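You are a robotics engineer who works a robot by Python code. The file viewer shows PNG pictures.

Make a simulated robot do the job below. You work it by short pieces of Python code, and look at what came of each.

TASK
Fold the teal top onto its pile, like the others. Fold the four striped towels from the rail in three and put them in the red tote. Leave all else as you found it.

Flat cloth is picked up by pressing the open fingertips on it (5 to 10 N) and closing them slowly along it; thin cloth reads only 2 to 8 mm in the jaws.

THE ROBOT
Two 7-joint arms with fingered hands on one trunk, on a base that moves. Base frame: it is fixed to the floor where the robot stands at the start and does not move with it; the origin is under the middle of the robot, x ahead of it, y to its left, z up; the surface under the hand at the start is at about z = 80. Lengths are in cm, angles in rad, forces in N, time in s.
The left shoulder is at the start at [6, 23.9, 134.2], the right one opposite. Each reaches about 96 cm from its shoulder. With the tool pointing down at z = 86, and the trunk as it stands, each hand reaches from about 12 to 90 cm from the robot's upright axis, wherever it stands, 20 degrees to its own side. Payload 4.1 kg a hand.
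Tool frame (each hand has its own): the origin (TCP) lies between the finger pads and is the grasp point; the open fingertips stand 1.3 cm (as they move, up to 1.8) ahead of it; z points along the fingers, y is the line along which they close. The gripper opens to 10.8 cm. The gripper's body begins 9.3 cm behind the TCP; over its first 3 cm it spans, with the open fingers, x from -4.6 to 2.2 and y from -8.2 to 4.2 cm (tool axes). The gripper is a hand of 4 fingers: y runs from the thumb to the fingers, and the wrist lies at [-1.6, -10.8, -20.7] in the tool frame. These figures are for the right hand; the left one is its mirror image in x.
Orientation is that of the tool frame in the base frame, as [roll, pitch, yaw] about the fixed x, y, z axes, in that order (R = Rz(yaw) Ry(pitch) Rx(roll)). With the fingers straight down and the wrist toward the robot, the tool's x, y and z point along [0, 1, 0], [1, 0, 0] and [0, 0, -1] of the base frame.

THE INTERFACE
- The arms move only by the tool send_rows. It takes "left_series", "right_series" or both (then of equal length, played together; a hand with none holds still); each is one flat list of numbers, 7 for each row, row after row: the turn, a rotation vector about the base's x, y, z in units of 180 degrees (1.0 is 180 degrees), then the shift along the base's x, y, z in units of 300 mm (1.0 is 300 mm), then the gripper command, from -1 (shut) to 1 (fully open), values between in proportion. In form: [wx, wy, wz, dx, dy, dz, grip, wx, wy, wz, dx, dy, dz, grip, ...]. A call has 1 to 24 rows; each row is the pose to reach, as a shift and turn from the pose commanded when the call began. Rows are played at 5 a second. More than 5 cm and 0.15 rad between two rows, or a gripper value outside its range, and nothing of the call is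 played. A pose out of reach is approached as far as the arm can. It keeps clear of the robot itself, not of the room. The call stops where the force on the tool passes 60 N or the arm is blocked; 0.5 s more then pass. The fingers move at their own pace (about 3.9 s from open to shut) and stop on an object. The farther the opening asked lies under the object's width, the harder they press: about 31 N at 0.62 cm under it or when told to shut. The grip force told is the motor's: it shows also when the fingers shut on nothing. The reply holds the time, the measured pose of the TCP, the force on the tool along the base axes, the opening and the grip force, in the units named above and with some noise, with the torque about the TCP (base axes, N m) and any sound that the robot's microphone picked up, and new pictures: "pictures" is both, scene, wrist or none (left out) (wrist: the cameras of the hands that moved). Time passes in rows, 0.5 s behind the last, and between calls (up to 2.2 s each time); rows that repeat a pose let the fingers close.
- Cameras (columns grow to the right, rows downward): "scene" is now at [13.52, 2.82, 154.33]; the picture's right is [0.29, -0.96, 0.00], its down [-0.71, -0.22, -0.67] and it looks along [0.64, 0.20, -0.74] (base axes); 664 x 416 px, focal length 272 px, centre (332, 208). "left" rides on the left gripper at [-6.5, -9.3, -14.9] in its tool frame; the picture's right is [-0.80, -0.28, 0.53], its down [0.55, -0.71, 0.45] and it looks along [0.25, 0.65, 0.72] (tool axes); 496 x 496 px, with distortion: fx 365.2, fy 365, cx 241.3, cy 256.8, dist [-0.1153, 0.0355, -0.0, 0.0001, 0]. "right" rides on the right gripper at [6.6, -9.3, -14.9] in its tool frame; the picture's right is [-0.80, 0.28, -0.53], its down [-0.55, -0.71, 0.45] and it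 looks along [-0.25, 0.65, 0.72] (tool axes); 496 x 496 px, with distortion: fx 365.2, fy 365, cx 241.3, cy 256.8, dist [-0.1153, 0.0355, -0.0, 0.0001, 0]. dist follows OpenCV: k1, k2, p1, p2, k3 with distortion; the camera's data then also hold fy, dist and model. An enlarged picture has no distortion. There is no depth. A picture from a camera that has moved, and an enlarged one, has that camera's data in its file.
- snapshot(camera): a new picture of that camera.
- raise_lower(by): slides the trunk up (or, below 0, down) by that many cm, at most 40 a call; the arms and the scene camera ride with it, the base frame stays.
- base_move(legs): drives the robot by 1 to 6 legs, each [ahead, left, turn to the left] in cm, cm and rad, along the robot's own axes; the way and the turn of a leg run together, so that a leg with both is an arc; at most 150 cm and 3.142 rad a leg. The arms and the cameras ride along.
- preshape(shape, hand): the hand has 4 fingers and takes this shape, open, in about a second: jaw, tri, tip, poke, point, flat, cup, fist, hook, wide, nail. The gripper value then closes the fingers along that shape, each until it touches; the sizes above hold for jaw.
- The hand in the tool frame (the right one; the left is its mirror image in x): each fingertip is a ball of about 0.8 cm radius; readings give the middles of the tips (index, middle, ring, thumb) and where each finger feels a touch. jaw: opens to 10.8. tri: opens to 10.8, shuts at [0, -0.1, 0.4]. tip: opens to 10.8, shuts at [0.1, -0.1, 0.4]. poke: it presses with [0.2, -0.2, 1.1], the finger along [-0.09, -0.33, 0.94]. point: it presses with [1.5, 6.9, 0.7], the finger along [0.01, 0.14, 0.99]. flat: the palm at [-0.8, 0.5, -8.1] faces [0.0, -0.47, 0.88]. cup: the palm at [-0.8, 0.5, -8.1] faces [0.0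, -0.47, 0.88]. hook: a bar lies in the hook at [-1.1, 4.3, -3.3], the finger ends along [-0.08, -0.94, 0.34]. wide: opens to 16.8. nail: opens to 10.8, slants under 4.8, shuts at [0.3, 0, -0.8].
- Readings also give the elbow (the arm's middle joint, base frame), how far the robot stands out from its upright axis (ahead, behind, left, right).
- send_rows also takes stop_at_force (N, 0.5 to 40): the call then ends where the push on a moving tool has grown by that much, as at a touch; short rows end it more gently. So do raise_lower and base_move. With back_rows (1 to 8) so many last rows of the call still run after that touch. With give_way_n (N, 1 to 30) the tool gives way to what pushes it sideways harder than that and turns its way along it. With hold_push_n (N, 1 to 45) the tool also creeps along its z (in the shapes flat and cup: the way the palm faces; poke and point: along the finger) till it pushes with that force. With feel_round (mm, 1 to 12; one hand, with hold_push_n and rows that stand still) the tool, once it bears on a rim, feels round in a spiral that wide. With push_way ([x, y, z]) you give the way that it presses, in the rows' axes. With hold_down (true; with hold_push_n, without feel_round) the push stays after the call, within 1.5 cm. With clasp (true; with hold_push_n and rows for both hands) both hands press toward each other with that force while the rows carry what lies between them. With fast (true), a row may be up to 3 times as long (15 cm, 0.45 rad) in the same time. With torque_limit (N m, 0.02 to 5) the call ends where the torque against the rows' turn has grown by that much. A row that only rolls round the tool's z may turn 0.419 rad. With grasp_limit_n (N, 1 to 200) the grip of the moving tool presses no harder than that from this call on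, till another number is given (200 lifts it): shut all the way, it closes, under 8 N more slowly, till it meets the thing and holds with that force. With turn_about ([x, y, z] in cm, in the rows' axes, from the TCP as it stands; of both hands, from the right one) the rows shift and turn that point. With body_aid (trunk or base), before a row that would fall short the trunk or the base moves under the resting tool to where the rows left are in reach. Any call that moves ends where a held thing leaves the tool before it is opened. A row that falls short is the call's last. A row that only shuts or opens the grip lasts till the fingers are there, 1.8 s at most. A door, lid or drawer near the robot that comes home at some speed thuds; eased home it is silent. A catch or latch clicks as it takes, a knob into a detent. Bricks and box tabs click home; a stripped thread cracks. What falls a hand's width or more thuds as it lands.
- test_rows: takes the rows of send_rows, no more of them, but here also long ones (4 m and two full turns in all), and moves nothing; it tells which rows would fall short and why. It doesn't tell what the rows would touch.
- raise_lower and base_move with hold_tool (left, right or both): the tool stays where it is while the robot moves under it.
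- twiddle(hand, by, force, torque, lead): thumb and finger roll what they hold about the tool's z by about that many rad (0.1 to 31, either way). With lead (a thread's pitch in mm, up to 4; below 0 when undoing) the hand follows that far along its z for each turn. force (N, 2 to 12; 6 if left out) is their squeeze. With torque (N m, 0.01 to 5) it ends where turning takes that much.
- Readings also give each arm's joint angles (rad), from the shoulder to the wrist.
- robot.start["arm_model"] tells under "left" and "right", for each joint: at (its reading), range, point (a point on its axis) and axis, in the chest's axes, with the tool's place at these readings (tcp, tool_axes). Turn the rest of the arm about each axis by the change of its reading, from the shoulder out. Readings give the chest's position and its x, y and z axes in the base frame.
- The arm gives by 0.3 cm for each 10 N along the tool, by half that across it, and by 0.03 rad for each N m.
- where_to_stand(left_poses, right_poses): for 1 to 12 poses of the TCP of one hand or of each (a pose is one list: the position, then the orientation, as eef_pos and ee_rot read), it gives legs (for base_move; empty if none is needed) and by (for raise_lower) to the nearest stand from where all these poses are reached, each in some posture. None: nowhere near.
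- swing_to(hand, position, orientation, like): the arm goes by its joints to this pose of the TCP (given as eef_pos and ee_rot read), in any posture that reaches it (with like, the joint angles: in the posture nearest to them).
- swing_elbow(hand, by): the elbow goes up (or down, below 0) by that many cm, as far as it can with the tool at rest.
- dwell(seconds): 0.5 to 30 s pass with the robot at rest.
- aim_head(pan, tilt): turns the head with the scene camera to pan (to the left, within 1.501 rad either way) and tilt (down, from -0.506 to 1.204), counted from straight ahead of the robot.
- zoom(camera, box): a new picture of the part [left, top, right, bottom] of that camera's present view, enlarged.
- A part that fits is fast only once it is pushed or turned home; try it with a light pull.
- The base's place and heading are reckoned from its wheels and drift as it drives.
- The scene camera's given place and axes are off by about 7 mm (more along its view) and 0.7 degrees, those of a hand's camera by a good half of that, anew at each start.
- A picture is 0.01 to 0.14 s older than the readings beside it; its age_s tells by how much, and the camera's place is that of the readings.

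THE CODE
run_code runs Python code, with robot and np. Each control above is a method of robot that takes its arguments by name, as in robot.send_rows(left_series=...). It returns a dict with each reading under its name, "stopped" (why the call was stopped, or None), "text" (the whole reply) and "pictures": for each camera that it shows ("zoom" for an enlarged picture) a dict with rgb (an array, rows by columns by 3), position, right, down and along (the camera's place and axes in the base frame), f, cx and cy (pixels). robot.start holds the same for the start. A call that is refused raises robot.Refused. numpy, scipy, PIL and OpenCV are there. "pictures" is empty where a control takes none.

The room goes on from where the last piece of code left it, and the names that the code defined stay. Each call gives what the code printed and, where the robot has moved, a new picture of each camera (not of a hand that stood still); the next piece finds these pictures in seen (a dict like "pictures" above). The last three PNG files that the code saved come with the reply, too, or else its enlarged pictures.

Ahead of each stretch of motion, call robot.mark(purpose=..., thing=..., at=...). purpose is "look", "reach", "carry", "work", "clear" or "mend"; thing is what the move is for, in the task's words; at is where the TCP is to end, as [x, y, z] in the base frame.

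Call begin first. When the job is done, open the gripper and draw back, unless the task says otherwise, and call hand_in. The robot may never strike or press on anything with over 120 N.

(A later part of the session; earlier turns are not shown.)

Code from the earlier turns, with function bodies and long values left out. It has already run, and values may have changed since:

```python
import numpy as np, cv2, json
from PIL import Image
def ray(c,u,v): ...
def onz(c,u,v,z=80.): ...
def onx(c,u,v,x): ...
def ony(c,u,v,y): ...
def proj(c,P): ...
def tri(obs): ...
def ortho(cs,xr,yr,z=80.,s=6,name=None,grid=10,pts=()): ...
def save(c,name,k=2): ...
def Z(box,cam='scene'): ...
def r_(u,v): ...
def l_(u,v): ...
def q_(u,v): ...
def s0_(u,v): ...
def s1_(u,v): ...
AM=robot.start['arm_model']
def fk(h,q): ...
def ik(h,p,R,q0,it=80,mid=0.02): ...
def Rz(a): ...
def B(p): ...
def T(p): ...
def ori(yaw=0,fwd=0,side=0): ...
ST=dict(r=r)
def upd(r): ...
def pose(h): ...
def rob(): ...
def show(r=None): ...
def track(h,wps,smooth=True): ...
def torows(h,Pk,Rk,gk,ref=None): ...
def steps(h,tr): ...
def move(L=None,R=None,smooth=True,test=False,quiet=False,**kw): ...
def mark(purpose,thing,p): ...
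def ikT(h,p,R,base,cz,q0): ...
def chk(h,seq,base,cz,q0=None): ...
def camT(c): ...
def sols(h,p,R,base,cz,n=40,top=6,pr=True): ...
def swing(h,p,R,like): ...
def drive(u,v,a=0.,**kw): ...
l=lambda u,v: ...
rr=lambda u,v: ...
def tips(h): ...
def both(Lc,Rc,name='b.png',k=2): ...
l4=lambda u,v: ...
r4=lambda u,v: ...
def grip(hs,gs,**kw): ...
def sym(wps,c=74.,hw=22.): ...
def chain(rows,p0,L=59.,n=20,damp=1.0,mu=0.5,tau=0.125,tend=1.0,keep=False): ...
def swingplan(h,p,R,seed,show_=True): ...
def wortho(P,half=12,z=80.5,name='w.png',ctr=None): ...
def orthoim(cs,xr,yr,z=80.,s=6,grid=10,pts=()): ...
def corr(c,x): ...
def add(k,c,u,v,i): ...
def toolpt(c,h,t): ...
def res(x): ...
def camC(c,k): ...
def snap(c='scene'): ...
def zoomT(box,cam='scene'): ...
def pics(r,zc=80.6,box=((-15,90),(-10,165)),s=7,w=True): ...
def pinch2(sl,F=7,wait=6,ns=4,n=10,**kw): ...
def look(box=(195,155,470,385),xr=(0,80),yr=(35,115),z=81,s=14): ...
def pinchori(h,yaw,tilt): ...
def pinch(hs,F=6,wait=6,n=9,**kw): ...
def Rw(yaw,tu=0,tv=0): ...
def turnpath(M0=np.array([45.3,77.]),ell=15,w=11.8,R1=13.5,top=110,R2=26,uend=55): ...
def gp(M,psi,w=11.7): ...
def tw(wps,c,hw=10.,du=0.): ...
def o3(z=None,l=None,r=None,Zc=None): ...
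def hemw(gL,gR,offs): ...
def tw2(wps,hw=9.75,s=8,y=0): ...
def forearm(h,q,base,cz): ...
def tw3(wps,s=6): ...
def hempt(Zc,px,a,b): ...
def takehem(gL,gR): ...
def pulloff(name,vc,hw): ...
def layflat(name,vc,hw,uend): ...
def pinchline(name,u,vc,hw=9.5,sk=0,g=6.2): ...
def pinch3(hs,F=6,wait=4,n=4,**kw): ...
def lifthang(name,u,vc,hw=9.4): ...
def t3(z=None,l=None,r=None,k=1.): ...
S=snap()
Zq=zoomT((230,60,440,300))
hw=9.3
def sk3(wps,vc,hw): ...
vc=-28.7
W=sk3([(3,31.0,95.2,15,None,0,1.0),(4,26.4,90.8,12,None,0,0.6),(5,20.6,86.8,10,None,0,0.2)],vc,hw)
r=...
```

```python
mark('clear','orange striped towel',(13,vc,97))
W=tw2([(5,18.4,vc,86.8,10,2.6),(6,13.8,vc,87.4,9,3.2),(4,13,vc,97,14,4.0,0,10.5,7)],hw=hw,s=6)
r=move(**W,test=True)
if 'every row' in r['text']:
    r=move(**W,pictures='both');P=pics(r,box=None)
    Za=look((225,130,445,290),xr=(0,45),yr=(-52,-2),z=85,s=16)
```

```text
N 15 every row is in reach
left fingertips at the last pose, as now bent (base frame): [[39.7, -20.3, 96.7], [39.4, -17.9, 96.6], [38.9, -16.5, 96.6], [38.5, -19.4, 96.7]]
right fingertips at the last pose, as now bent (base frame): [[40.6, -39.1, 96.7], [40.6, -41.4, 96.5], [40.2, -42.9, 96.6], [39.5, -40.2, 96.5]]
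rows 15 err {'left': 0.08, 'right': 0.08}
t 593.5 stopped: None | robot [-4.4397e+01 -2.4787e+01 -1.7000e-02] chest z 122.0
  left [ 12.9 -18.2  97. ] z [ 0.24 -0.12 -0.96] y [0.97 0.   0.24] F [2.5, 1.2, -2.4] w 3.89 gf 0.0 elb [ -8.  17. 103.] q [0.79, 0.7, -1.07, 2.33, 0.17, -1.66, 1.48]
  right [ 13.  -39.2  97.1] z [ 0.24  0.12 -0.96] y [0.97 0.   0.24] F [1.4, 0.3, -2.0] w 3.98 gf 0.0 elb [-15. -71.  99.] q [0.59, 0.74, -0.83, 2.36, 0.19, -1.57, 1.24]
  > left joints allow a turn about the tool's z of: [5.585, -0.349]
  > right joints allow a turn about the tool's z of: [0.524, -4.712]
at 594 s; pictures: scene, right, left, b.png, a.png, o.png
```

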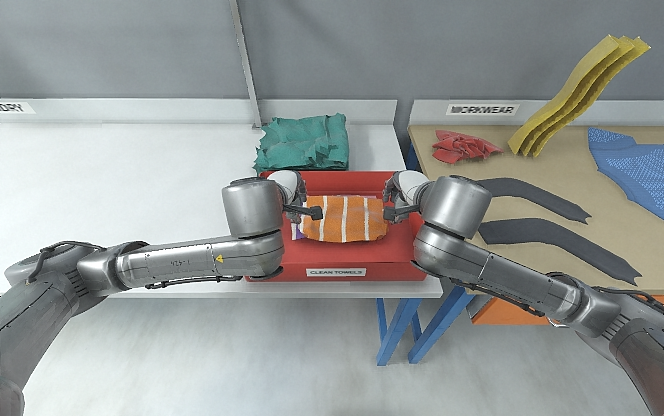

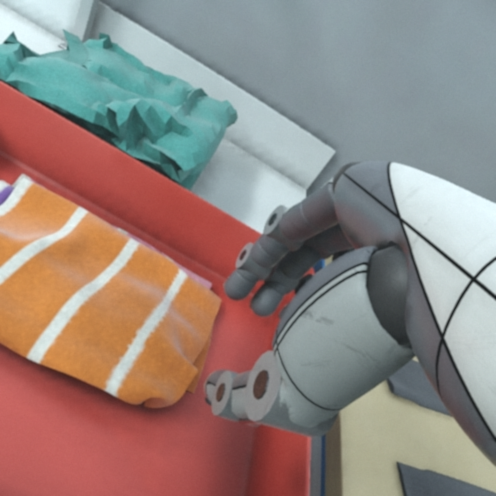

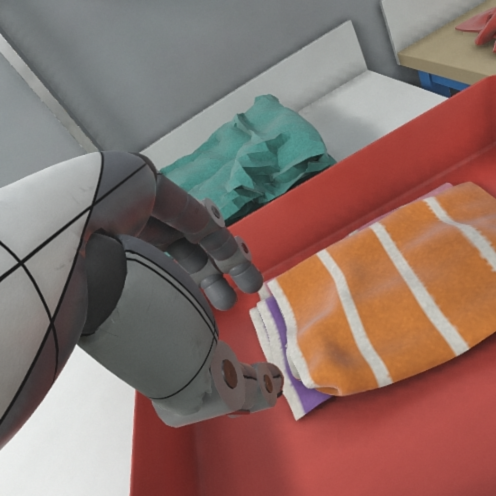

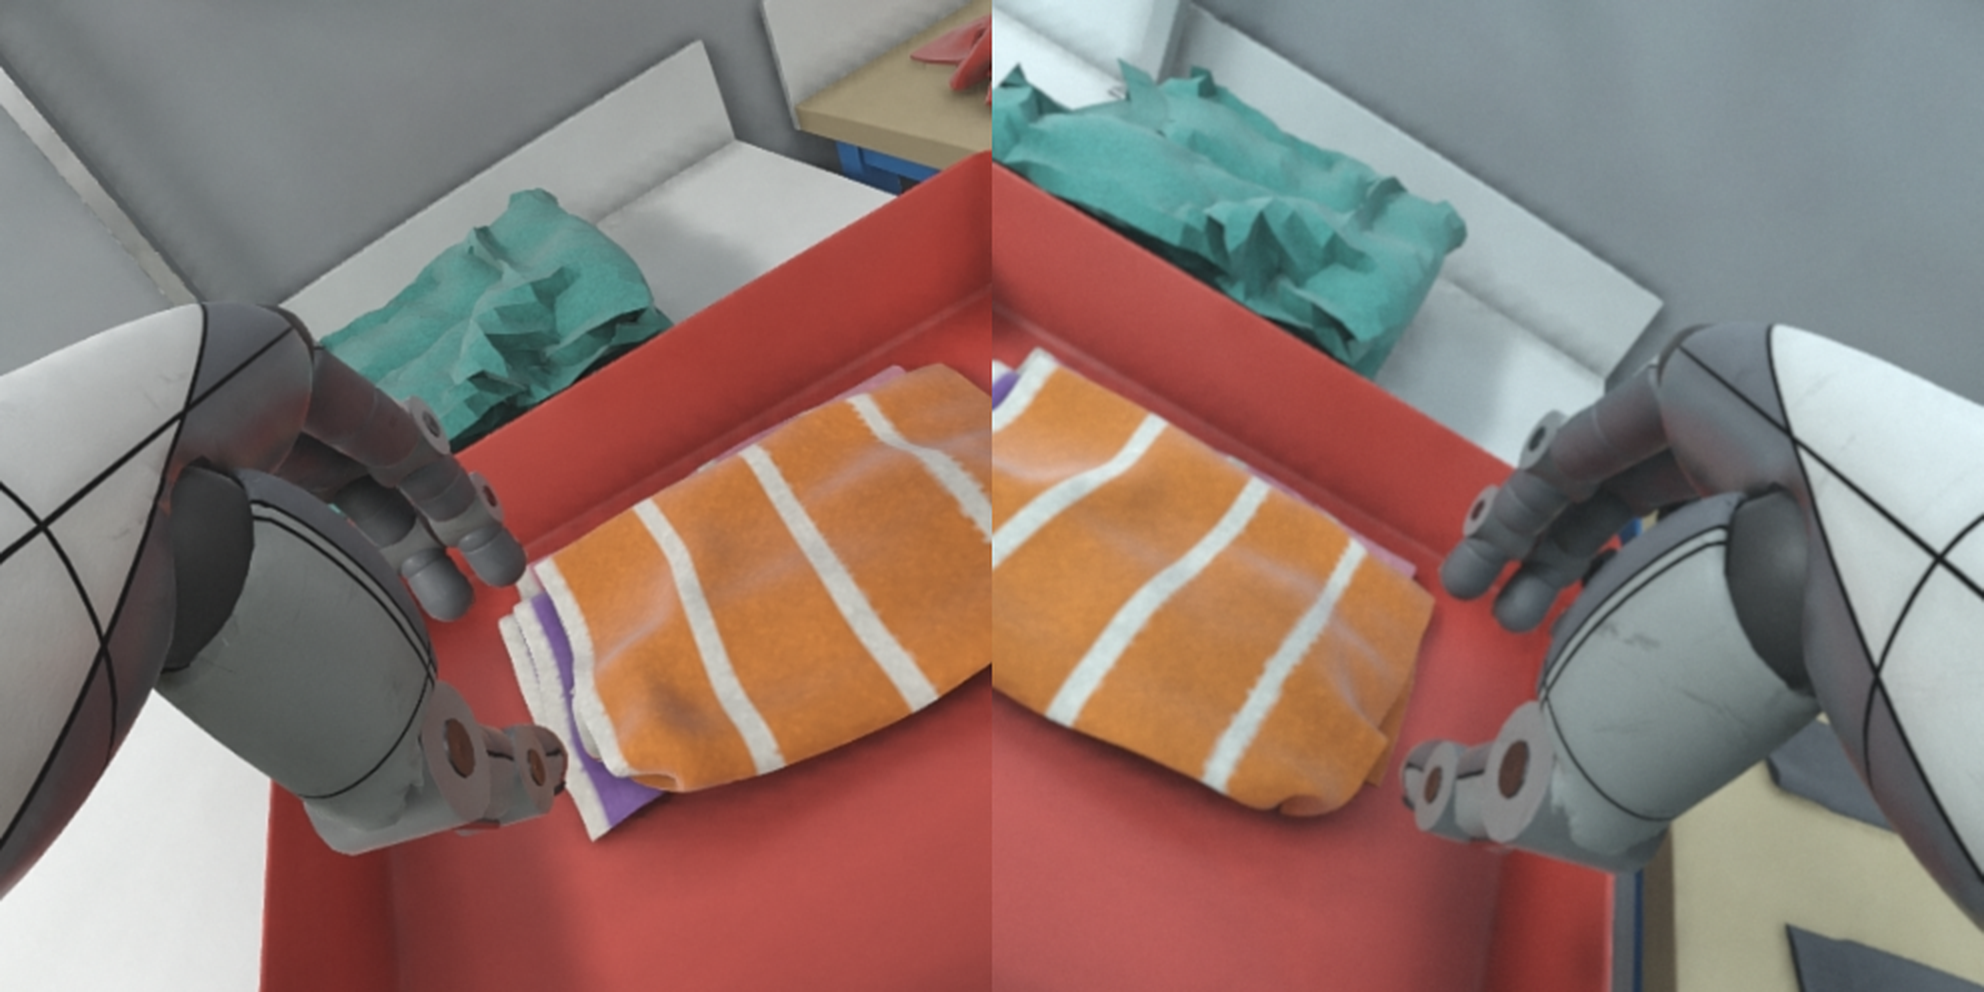

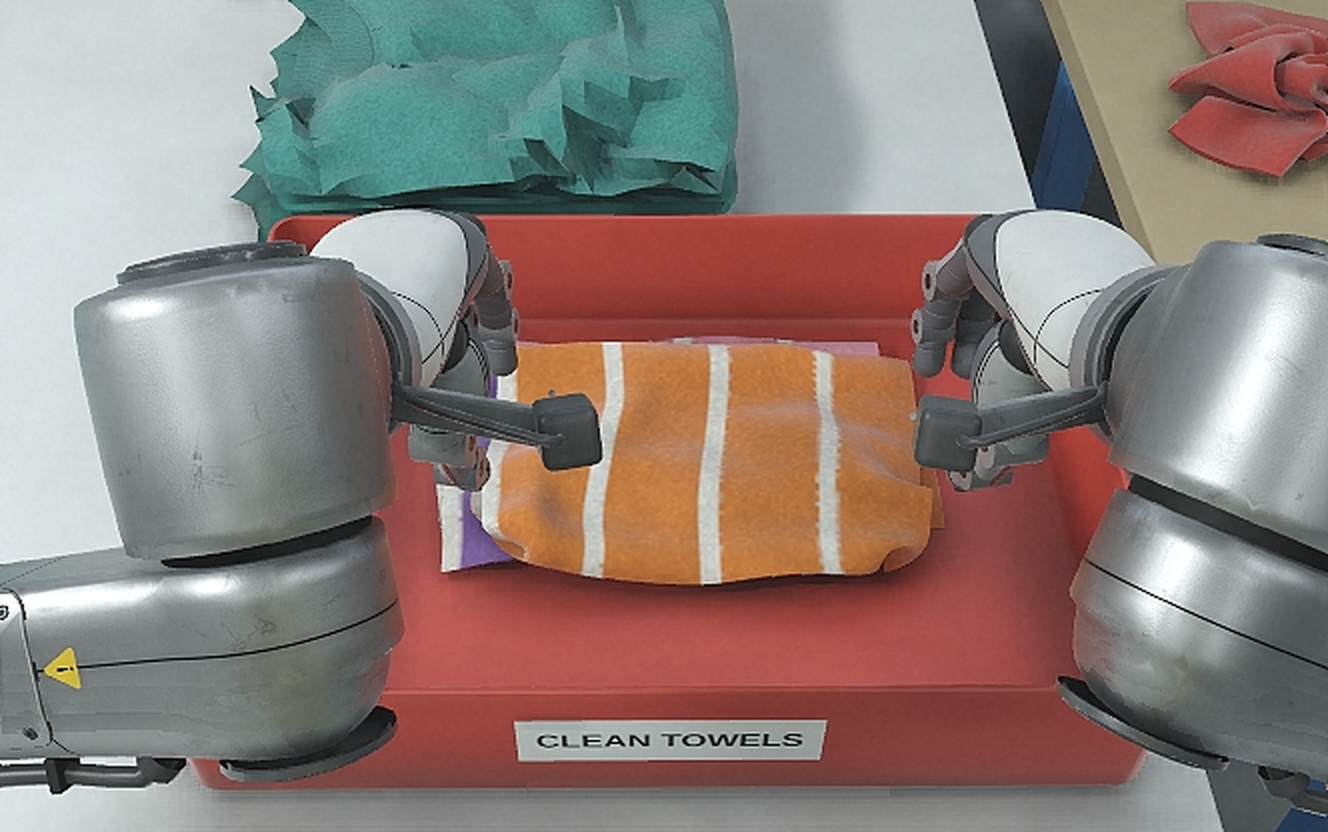

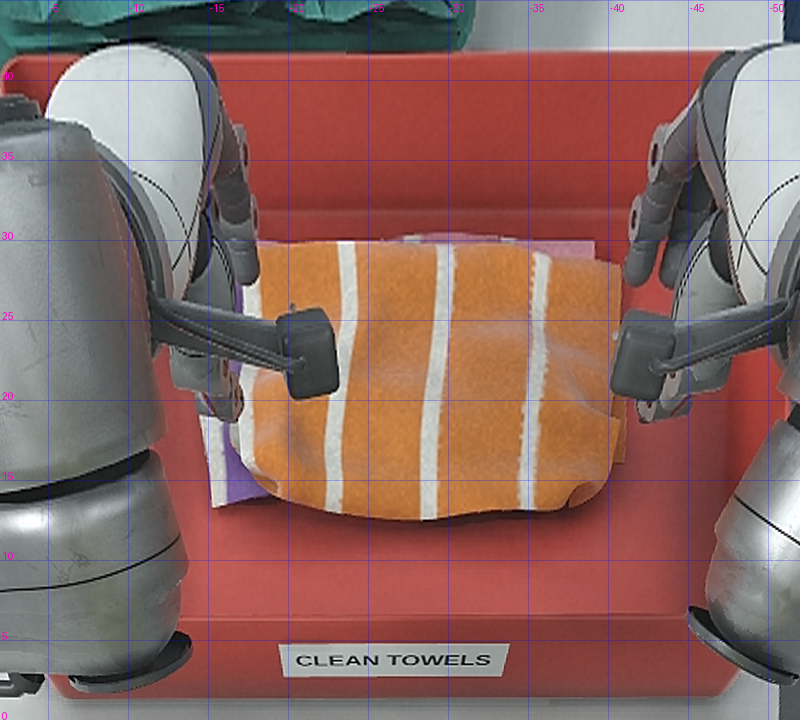

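```python
Lc,Rc=P['left'],P['right'];Zq=Za
for a in [((593,577),(768,770),None),((710,583),(922,706),(1060,722)),((829,572),None,(1215,786)),
          ((612,343),(643,503),(1157,420)),((718,346),(750,451),(1260,482)),((821,352),(857,398),(1357,546)),((909,362),(942,364),(1433,601)),((442,572),(594,841),None),((943,527),None,(1383,786))]:
    print(t3(*a,k=.5))
# stripe heights: scan the stripe's centre in the scene picture against the wrist pictures
def stripeh(zpx,cam,pts):
    o=np.array(Zq['position']);d=ray(Zq,zpx[0]/2,zpx[1]/2);best=None
    Pn=np.array(pts,float);Q=np.vstack([np.linspace(a,b,40) for a,b in zip(Pn[:-1],Pn[1:])])
    res=[tri([(Zq,zpx[0]/2,zpx[1]/2),(cam,q[0]/2-(496 if q[0]>992 else 0),q[1]/2)]) for q in Q]
    return min(res,key=lambda t:t[1][0])
for z in [(717,380),(714,420),(710,470),(709,520),(709,555)]: print(z,stripeh(z,Rc,[(1260,482),(1240,520),(1200,565),(1160,590),(1120,635),(1085,680),(1060,722)]))
for z in [(825,380),(827,420),(827,470),(826,520)]: print(z,stripeh(z,Rc,[(1357,546),(1335,590),(1300,645),(1270,690),(1235,740),(1215,786)]))
for z in [(612,380),(600,480),(593,520)]: print(z,stripeh(z,Lc,[(643,503),(675,545),(692,600),(715,660),(745,720),(768,770)]))
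```

```text
(array([ 14.89, -22.75,  82.3 ]), [0.09, 0.09])
(array([ 14.83, -29.04,  81.72]), [0.1, 0.12, 0.06])
(array([ 15.31, -35.39,  82.09]), [0.11, 0.11])
(array([ 30.62, -23.73,  84.04]), [0.12, 0.06, 0.09])
(array([ 30.47, -29.99,  83.87]), [0.17, 0.18, 0.02])
(array([ 30.19, -36.13,  83.63]), [0.19, 0.15, 0.05])
(array([ 31.15, -41.63,  81.89]), [0.16, 0.15, 0.08])
(array([ 15.85, -14.79,  81.43]), [0.05, 0.05])
(array([ 19.89, -42.42,  80.26]), [0.1, 0.1])
(717, 380) (array([ 29.81, -29.97,  81.92]), [0.01, 0.01])
(714, 420) (array([ 27.39, -29.73,  80.98]), [0.0, 0.0])
(710, 470) (array([ 21.85, -29.21,  82.86]), [0.01, 0.01])
(709, 520) (array([ 18.44, -29.04,  82.69]), [0.01, 0.01])
(709, 555) (array([ 16.4 , -28.98,  82.24]), [0.0, 0.0])
(825, 380) (array([ 28.11, -36.13,  83.65]), [0.01, 0.01])
(827, 420) (array([ 25.64, -36.09,  82.88]), [0.01, 0.01])
(827, 470) (array([ 22.31, -35.83,  82.33]), [0.0, 0.0])
(826, 520) (array([ 19.09, -35.51,  81.87]), [0.01, 0.01])
(612, 380) (array([ 24.17, -23.79,  87.64]), [0.0, 0.0])
(600, 480) (array([ 21.69, -23.09,  82.19]), [0.01, 0.01])
(593, 520) (array([ 16.7 , -22.86,  84.84]), [0.0, 0.0])
at 594 s; pictures: none, as the robot has not moved
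```

```python
print({k:v for k,v in ST['r'].items() if 'stand' in k or 'out' in k or 'ahead' in k})
print([l for l in ST['r']['text'].split('\n') if 'stand' in l or 'ahead' in l])
# the right end's leg, seen now
S=snap();Zl=zoomT((340,280,480,380));save(Zl,'a.png')
for px in [(383,364),(412,362)]: print(onz(S,*px,0).round(1))
Sl=seen['scene'] if False else None
print([ (k,np.round(globals()[k]['position'],0)) for k in ('S0t','S1t','S2c','S5c','S3','S4','S6') if k in globals()])
```

```text
{'stands out': [63.0, 29.0, 50.0, 54.0], "left joints allow a turn about the tool's z of": [5.585, -0.349], "right joints allow a turn about the tool's z of": [0.524, -4.712]}
['stands out: [63.0, 29.0, 50.0, 54.0]']
[  4.8 -50.2   0. ]
[  5.6 -64.    0. ]
[('S0t', array([-13.,   4., 154.])), ('S1t', array([-14.,   8., 155.])), ('S2c', array([-15.,   4., 151.])), ('S5c', array([-28.,  74., 142.])), ('S3', array([-10.,  74., 155.])), ('S4', array([-10.,  74., 142.])), ('S6', array([-19.,  74., 142.]))]
at 594 s; pictures: a.png
```

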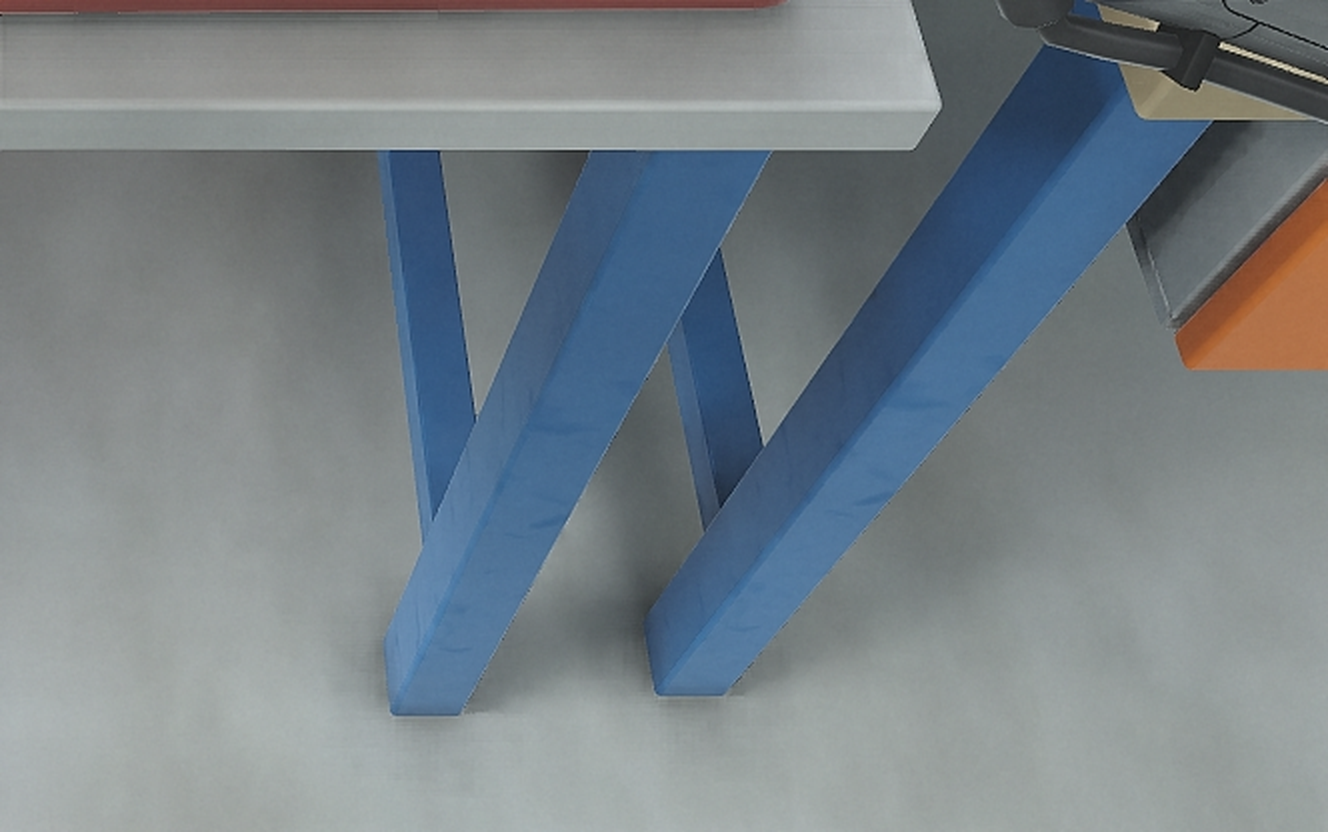

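```python
qL=[1.11,0.4,-1.19,0.72,-1.74,-1.44,2.73];qR=[0.97,0.5,-0.88,0.84,-2.03,-1.31,2.85]
for base in [(-22,92,0),(-23,107,0),(-22,107,0.1),(-22,107,0.18),(-23,110,0.14),(-25,122,0)]:
    print(base)
    c=122.5 if base[1]>100 else 90
    chk('left',[((59.5,c+9.7,117.3),ori(0,118,-8))],np.array(base,float),122,qL)
    chk('right',[((59.5,c-9.7,117.8),ori(0,118,8))],np.array(base,float),122,qR)
print(np.array(AM['left']['range']).round(2).tolist())
```

```text
(-22, 92, 0)
  left [ 60. 100. 117.] err 0.0 0.00 margin 0.27 q [1.08, 0.45, -1.19, 0.79, -1.73, -1.44, 2.73] elb [ 21. 123. 108.] wr [ 47. 104.  98.]
  right [ 60.  80. 118.] err 0.0 0.00 margin 0.24 q [1.04, 0.52, -1.1, 0.85, -1.81, -1.39, 2.76] elb [ 20.  58. 107.] wr [47. 76. 99.]
(-23, 107, 0)
  left [ 60. 132. 117.] err 0.1 0.03 margin 0.03 q [1.03, 0.7, -1.19, 0.77, -1.73, -1.47, 2.97] elb [ 18. 148. 110.] wr [ 47. 137.  98.]
  right [ 60. 113. 118.] err 0.0 0.00 margin 0.25 q [1.23, 0.1, -1.28, 0.39, -1.65, -1.47, 2.75] elb [ 21.  90. 109.] wr [ 47. 108.  99.]
(-22, 107, 0.1)
  left [ 60. 132. 117.] err 0.3 0.07 margin 0.03 q [1.1, 0.57, -1.27, 0.68, -1.72, -1.47, 2.97] elb [ 17. 146. 110.] wr [ 47. 137.  98.]
  right [ 60. 113. 118.] err 0.0 0.00 margin 0.42 q [1.1, 0.31, -1.1, 0.72, -1.79, -1.41, 2.58] elb [ 24.  86. 107.] wr [ 47. 108.  99.]
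(-22, 107, 0.18)
  left [ 60. 132. 117.] err 0.6 0.14 margin 0.03 q [1.17, 0.43, -1.33, 0.53, -1.69, -1.48, 2.97] elb [ 17. 144. 110.] wr [ 47. 137.  98.]
  right [ 60. 113. 118.] err 0.0 0.00 margin 0.49 q [1.03, 0.42, -1.05, 0.85, -1.8, -1.4, 2.51] elb [ 25.  84. 106.] wr [ 47. 108.  99.]
(-23, 110, 0.14)
  left [ 60. 132. 117.] err 0.4 0.10 margin 0.03 q [1.16, 0.43, -1.31, 0.54, -1.7, -1.48, 2.97] elb [ 17. 145. 110.] wr [ 47. 137.  98.]
  right [ 60. 113. 118.] err 0.0 0.00 margin 0.41 q [1.05, 0.42, -1.07, 0.79, -1.8, -1.4, 2.59] elb [ 24.  86. 107.] wr [ 47. 108.  99.]
(-25, 122, 0)
  left [ 60. 132. 117.] err 0.0 0.00 margin 0.13 q [1.13, 0.42, -1.23, 0.6, -1.71, -1.46, 2.87] elb [ 19. 151. 109.] wr [ 47. 137.  98.]
  right [ 60. 113. 118.] err 0.0 0.00 margin 0.15 q [1.14, 0.41, -1.23, 0.61, -1.71, -1.45, 2.85] elb [ 19.  93. 109.] wr [ 47. 108.  99.]
[[-1.15, 2.97], [-0.4, 2.57], [-2.57, 2.57], [0.03, 2.51], [-2.86, 2.86], [-2.01, 2.01], [-3.0, 3.0]]
at 594 s; pictures: none, as the robot has not moved
```

```python
S=snap();b0=rob()
for px in [(218,361),(230,357)]:
    p=onz(S,*px,0);q=Rz(-b0[2])@(p-np.array([b0[0],b0[1],0]));print('leg',(Rz(0.032)@q+[-44.9,92.4,0]).round(1))
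for base in [(-22,104,0),(-22,107,0),(-22,110,0)]:
  for yl,yr in [(10,5),(14,8)]:
    print(base,yl,yr)
    chk('left',[((59.5,132.2,117.3),ori(yl,118,-8))],np.array(base,float),122,qL)
    chk('right',[((59.5,112.8,117.8),ori(yr,118,8))],np.array(base,float),122,qR)
```

```text
leg [  3.4 146.7   0. ]
leg [  5.3 141.6   0. ]
(-22, 104, 0) 10 5
  left [ 60. 132. 117.] err 0.0 0.00 margin 0.20 q [0.96, 0.74, -1.11, 0.87, -1.72, -1.45, 2.8] elb [ 17. 146. 109.] wr [ 46. 134.  98.]
  right [ 60. 113. 118.] err 0.0 0.00 margin 0.18 q [1.25, 0.06, -1.31, 0.36, -1.66, -1.47, 2.82] elb [ 22.  89. 110.] wr [ 47. 107.  99.]
(-22, 104, 0) 14 8
  left [ 60. 132. 117.] err 0.0 0.00 margin 0.29 q [0.95, 0.72, -1.08, 0.88, -1.71, -1.45, 2.72] elb [ 17. 146. 108.] wr [ 46. 133.  98.]
  right [ 60. 113. 118.] err 0.0 0.00 margin 0.12 q [1.25, 0.07, -1.32, 0.35, -1.67, -1.46, 2.88] elb [ 22.  88. 110.] wr [ 47. 107.  99.]
(-22, 107, 0) 10 5
  left [ 60. 132. 117.] err 0.0 0.00 margin 0.25 q [0.97, 0.7, -1.11, 0.89, -1.72, -1.44, 2.75] elb [ 18. 148. 108.] wr [ 46. 134.  98.]
  right [ 60. 113. 118.] err 0.0 0.00 margin 0.21 q [1.21, 0.16, -1.28, 0.5, -1.69, -1.46, 2.79] elb [ 22.  88. 109.] wr [ 47. 107.  99.]
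(-22, 107, 0) 14 8
  left [ 60. 132. 117.] err 0.0 0.00 margin 0.34 q [0.96, 0.68, -1.08, 0.89, -1.71, -1.44, 2.66] elb [ 18. 148. 108.] wr [ 46. 133.  98.]
  right [ 60. 113. 118.] err 0.0 0.00 margin 0.15 q [1.22, 0.17, -1.3, 0.49, -1.69, -1.46, 2.85] elb [ 23.  87. 109.] wr [ 47. 107.  99.]
(-22, 110, 0) 10 5
  left [ 60. 132. 117.] err 0.0 0.00 margin 0.30 q [0.98, 0.66, -1.11, 0.89, -1.72, -1.44, 2.7] elb [ 18. 150. 108.] wr [ 46. 134.  98.]
  right [ 60. 113. 118.] err 0.0 0.00 margin 0.22 q [1.18, 0.24, -1.26, 0.59, -1.7, -1.45, 2.78] elb [ 23.  87. 109.] wr [ 47. 107.  99.]
(-22, 110, 0) 14 8
  left [ 60. 132. 117.] err 0.0 0.00 margin 0.39 q [0.97, 0.64, -1.09, 0.9, -1.72, -1.44, 2.61] elb [ 18. 149. 107.] wr [ 46. 133.  98.]
  right [ 60. 113. 118.] err 0.0 0.00 margin 0.16 q [1.19, 0.25, -1.28, 0.59, -1.71, -1.45, 2.84] elb [ 23.  87. 109.] wr [ 47. 107.  99.]
at 594 s; pictures: none, as the robot has not moved
```

```python
mark('reach','green striped towel',(59.5,122.5,117))
b0=rob();c=b0[1]+12;du=b0[0]+22
L=[(8,(42+du,c+11,111),ori(8,64,-8),6.2)];R=[(8,(42+du,c-11,111),ori(3,64,8),6.2)]
r=move(L=L,R=R,test=True)
if 'every row' in r['text']:
    r=move(L=L,R=R)
    r=drive(-22.5,106,0.)
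    Zq=zoomT((190,20,374,135));save(Zq,'a.png',2)
    Lc,Rc=snap('left'),snap('right');both(Lc,Rc)
```

```text
N 8 every row is in reach
left fingertips at the last pose, as now bent (base frame): [[46.5, -3.2, 113.4], [46.4, -1.3, 113.2], [45.9, 0.4, 113.3], [43.9, -2.6, 108.3]]
right fingertips at the last pose, as now bent (base frame): [[47.4, -23.4, 113.2], [47.8, -25.2, 113.2], [47.9, -27.1, 113.3], [45.1, -24.7, 108.3]]
rows 8 err {'left': 0.11, 'right': 0.09}
t 596.2 stopped: None | robot [-4.4397e+01 -2.4787e+01 -1.7000e-02] chest z 122.04
  left [ 19.7  -1.8 110.9] z [ 0.9  -0.02 -0.44] y [0.44 0.06 0.9 ] F [2.1, 2.3, -2.5] w 6.1 gf 0.1 elb [-19.  29. 107.] q [0.54, 1.06, -0.92, 2.22, -0.75, -1.19, 1.74]
  right [ 19.6 -23.7 110.9] z [ 0.88  0.18 -0.44] y [0.44 0.02 0.9 ] F [2.7, 0.6, 0.0] w 6.05 gf 0.0 elb [ -9. -60.  98.] q [0.75, 0.45, -1.06, 2.01, -0.79, -1.24, 1.43]
  > left joints allow a turn about the tool's z of: [5.934, -2.094]
  > right joints allow a turn about the tool's z of: [1.222, -2.793]
t 602.9 stopped: None | robot [-2.23640e+01  1.02855e+02 -9.00000e-03] chest z 122.04
  left [ 41.3 126.  111. ] z [ 0.9  -0.02 -0.44] y [0.44 0.06 0.9 ] F [-0.6, 4.4, -3.0] w 6.1 gf 0.1 elb [  3. 157. 106.] q [0.55, 1.06, -0.92, 2.22, -0.75, -1.19, 1.74]
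  right [ 41.4 104.  111. ] z [ 0.88  0.19 -0.44] y [0.44 0.02 0.9 ] F [1.2, 0.5, 0.0] w 6.05 gf 0.0 elb [13. 68. 98.] q [0.75, 0.45, -1.06, 2.01, -0.79, -1.24, 1.43]
at 603 s; pictures: scene, right, left, a.png, b.png
```

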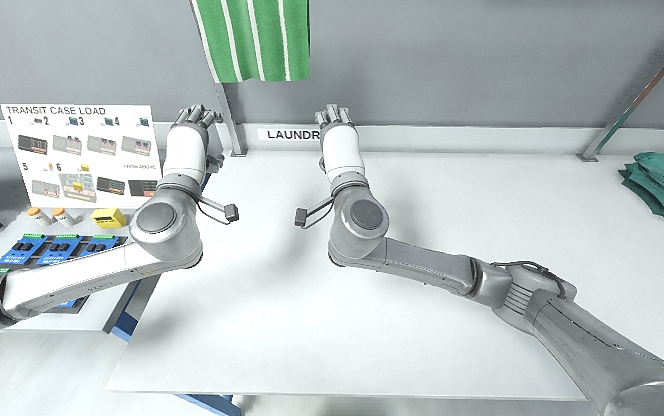

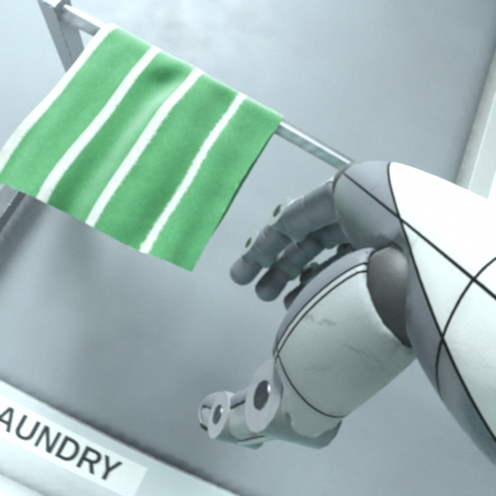

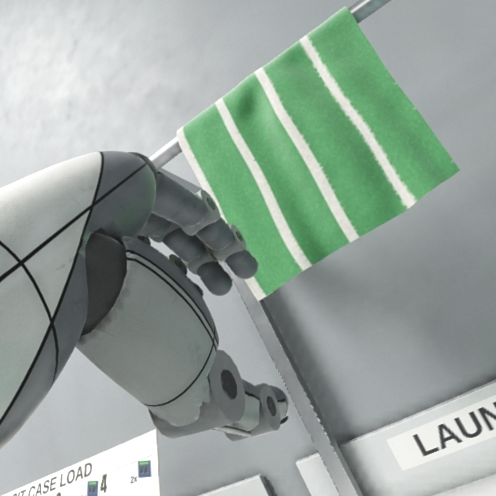

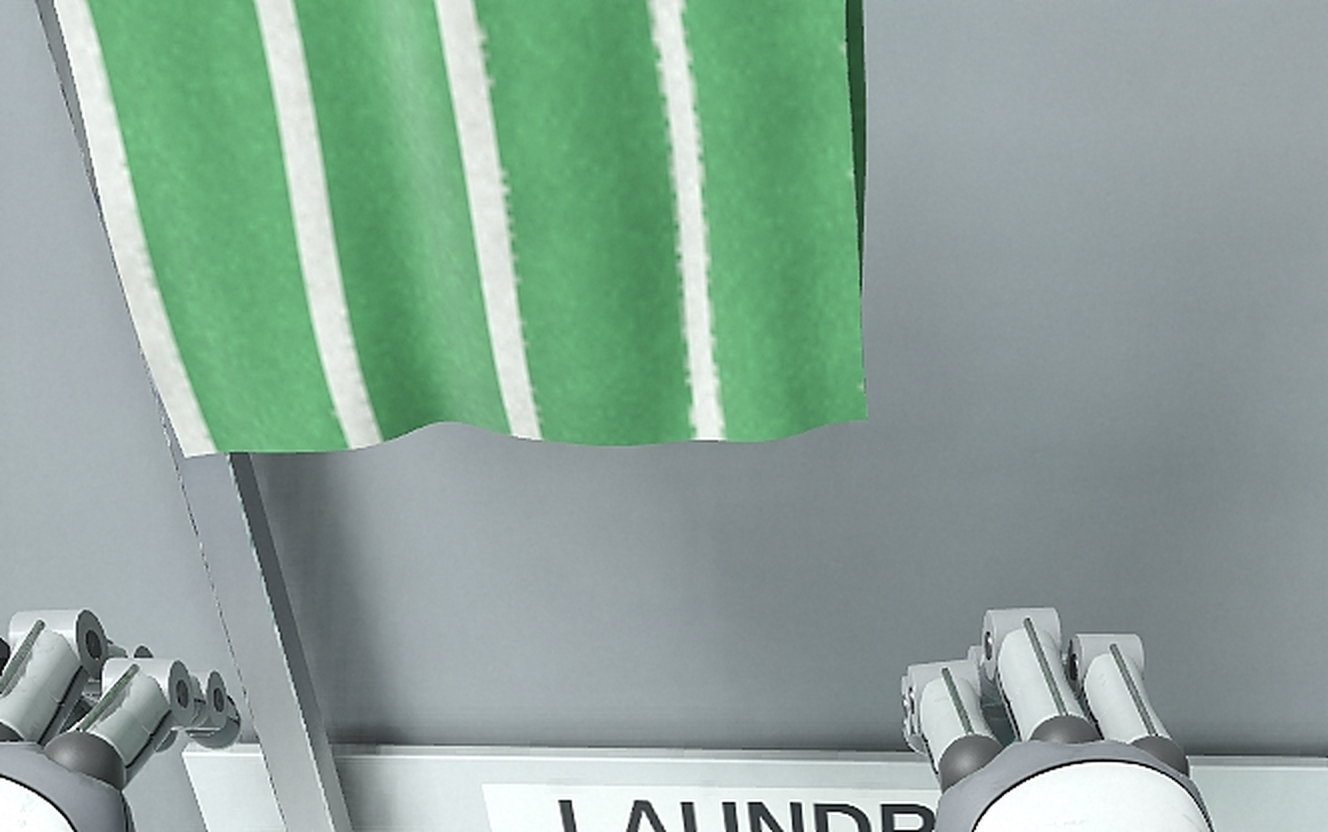

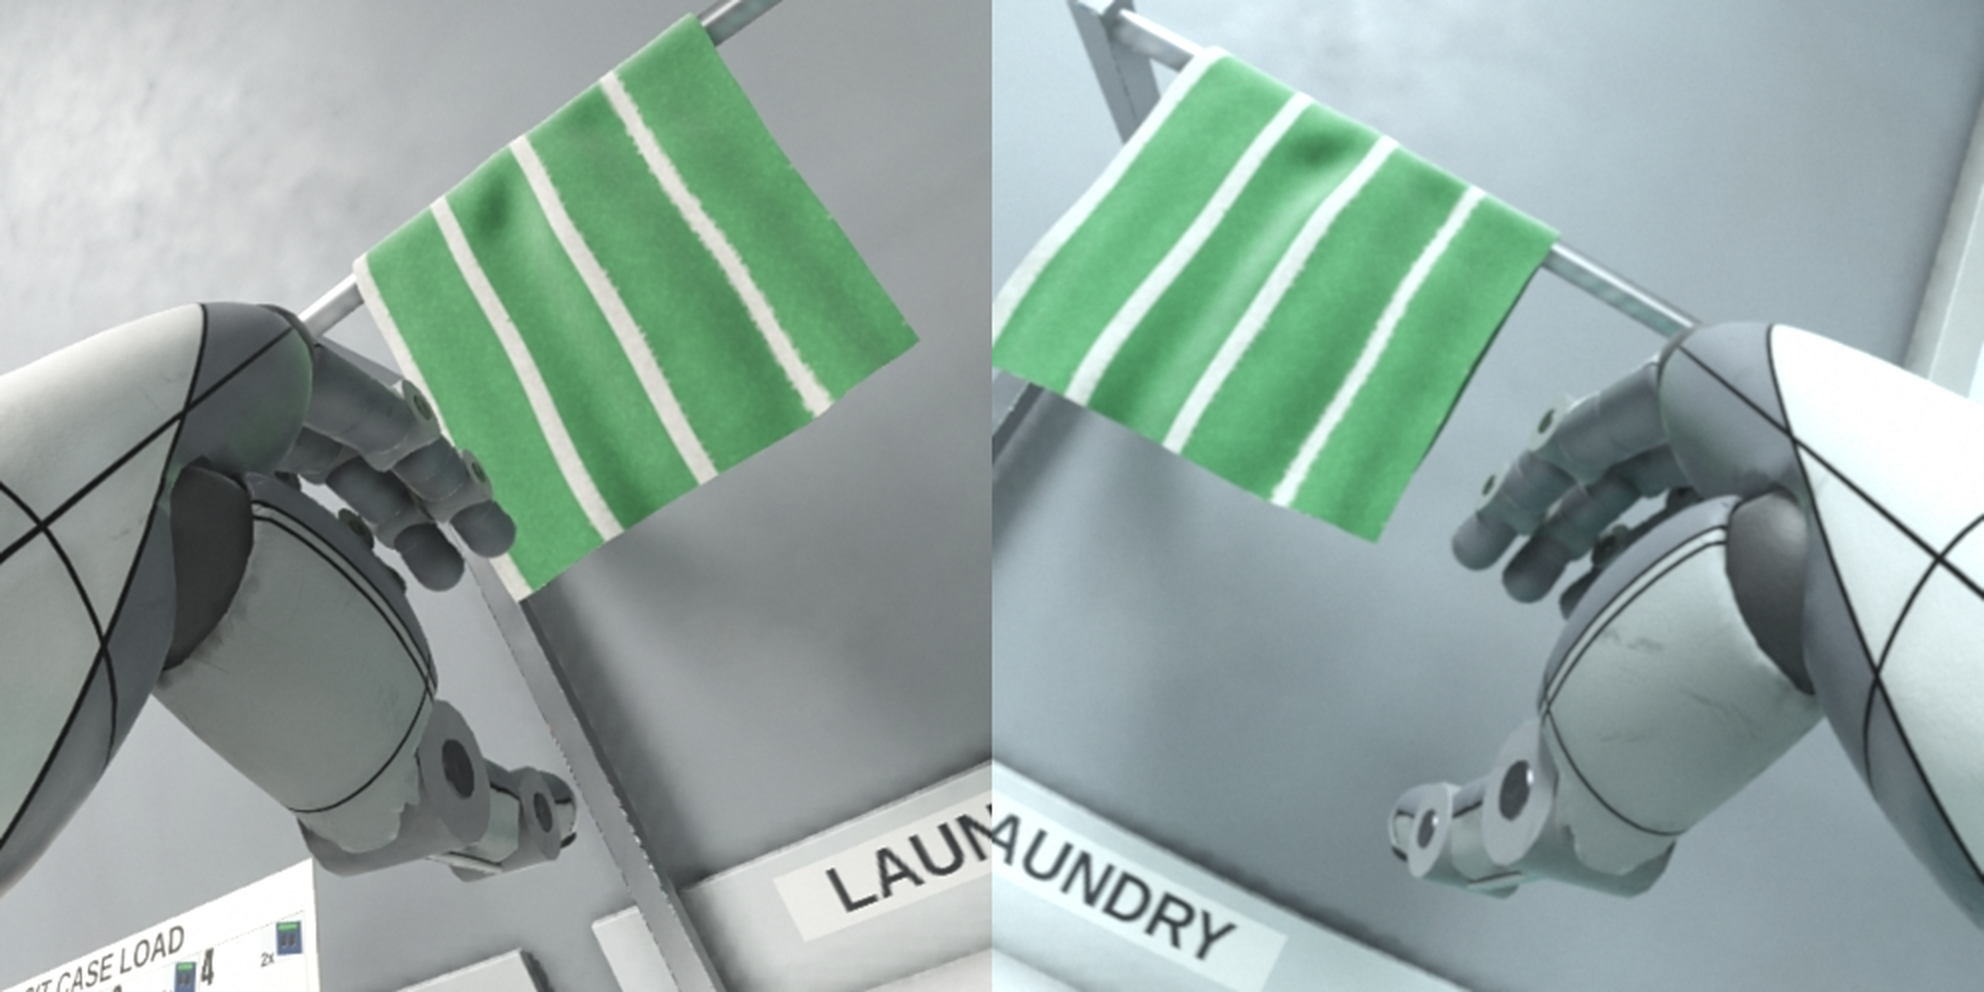

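```python
cl=o3((185,457),(518,602),None,Zq);cr=o3((867,417),(919,340),(1377,542),Zq)
print(cl,cr)
for a in [((217,452),(534,591),None),((366,446),(615,535),(1077,400)),((527,437),(710,478),(1171,449)),((709,440),(824,409),(1281,501))]: print(o3(*a,Zq))
a,b=cl[0],cr[0]
for px in [(230,452),(250,452),(290,452),(770,439),(805,430),(835,423)]: print(px,hempt(Zq,px,a,b))
print('post',o3((232,455),(521,600),None,Zq))
gL=np.array([a[0]+.5,a[1]-2.1,a[2]+2.2]);gR=np.array([b[0]+.1,b[1]+2.2,b[2]+1.8]);print(gL,gR)
chk('left',[(gL,ori(10,118,-8))],rob(),122,qL);chk('right',[(gR,ori(3,118,8))],rob(),122,qR)
```

```text
(array([ 61.05, 131.18, 114.52]), [0.09, 0.09]) (array([ 61.2 , 107.71, 115.92]), [0.11, 0.1, 0.05])
(array([ 61.2 , 130.12, 114.64]), [0.06, 0.06])
(array([ 60.98, 124.83, 114.99]), [0.12, 0.08, 0.11])
(array([ 61.26, 119.36, 115.16]), [0.11, 0.12, 0.11])
(array([ 60.77, 113.08, 115.32]), [0.11, 0.07, 0.04])
(230, 452) [ 61.3 129.8 114.6]
(250, 452) [ 61.2 129.1 114.6]
(290, 452) [ 61.  127.6 114.7]
(770, 439) [ 60.  111.  115.7]
(805, 430) [ 60.6 109.9 115.8]
(835, 423) [ 61.  108.9 115.9]
post (array([ 61.42, 130.4 , 114.46]), [0.58, 0.58])
[ 61.55 129.08 116.72] [ 61.3  109.91 117.72]
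  left [ 62. 129. 117.] err 0.0 0.00 margin 0.15 q [1.01, 0.66, -1.14, 0.72, -1.71, -1.46, 2.85] elb [ 19. 142. 109.] wr [ 48. 131.  98.]
  right [ 61. 110. 118.] err 2.3 0.03 margin 0.03 q [1.3, -0.07, -1.35, 0.06, -1.61, -1.48, 2.97] elb [ 20.  93. 110.] wr [ 48. 107.  99.]
at 603 s; pictures: none, as the robot has not moved
```

```python
S=snap()
for px in [(107,389),(340,394),(570,400)]: print(onz(S,*px,80.05).round(1))
for base in [(-20.5,106,0.0),(-20.5,106,0.05),(-21,106,0.08)]:
    print(base);chk('left',[(gL,ori(12,118,-8))],np.array(base),122,qL);chk('right',[(gR,ori(0,118,8))],np.array(base),122,qR)
```

```text
[  3.  145.5  80.1]
[  2.2 100.7  80. ]
[ 1.2 56.9 80. ]
(-20.5, 106, 0.0)
  left [ 62. 129. 117.] err 0.0 0.00 margin 0.31 q [0.98, 0.64, -1.11, 0.85, -1.72, -1.45, 2.69] elb [ 20. 145. 108.] wr [ 48. 131.  98.]
  right [ 61. 110. 118.] err 0.0 0.00 margin 0.31 q [1.19, 0.18, -1.25, 0.53, -1.68, -1.46, 2.7] elb [ 24.  86. 109.] wr [ 48. 105.  99.]
(-20.5, 106, 0.05)
  left [ 62. 129. 117.] err 0.0 0.00 margin 0.27 q [1.03, 0.57, -1.14, 0.77, -1.72, -1.45, 2.73] elb [ 19. 144. 108.] wr [ 48. 131.  98.]
  right [ 61. 110. 118.] err 0.0 0.00 margin 0.36 q [1.12, 0.26, -1.12, 0.65, -1.79, -1.41, 2.64] elb [ 25.  84. 107.] wr [ 48. 105.  99.]
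(-21, 106, 0.08)
  left [ 62. 129. 117.] err 0.0 0.00 margin 0.23 q [1.07, 0.51, -1.17, 0.69, -1.71, -1.46, 2.77] elb [ 19. 143. 108.] wr [ 48. 131.  98.]
  right [ 61. 110. 118.] err 0.0 0.00 margin 0.37 q [1.11, 0.3, -1.11, 0.67, -1.79, -1.41, 2.63] elb [ 25.  84. 107.] wr [ 48. 105.  99.]
at 603 s; pictures: none, as the robot has not moved
```

```python
chk('right',[(gR,ori(0,118,8))],np.array((-20.5,105.3,0.01)),122,qR)
r=drive(-20.5,105.3,0.01)
Zq=zoomT((200,20,384,135));save(Zq,'a.png',2)
Lc,Rc=snap('left'),snap('right');both(Lc,Rc)
```

```text
right [ 61. 110. 118.] err 0.0 0.00 margin 0.31 q [1.19, 0.18, -1.25, 0.53, -1.68, -1.46, 2.69] elb [ 24.  85. 109.] wr [ 48. 105.  99.]
t 604.4 stopped: None | robot [-2.11210e+01  1.04952e+02  9.00000e-03] chest z 122.04
  left [ 42.8 129.8 111. ] z [ 0.9  -0.   -0.44] y [0.44 0.07 0.9 ] F [1.6, 2.3, -2.1] w 6.1 gf 0.0 elb [  4. 160. 107.] q [0.54, 1.06, -0.92, 2.22, -0.75, -1.19, 1.74]
  right [ 43.3 107.8 111. ] z [ 0.88  0.2  -0.44] y [0.44 0.03 0.9 ] F [2.1, -0.4, -1.6] w 6.07 gf 0.0 elb [15. 71. 98.] q [0.75, 0.45, -1.06, 2.01, -0.79, -1.24, 1.43]
at 604 s; pictures: scene, right, left, a.png, b.png
```

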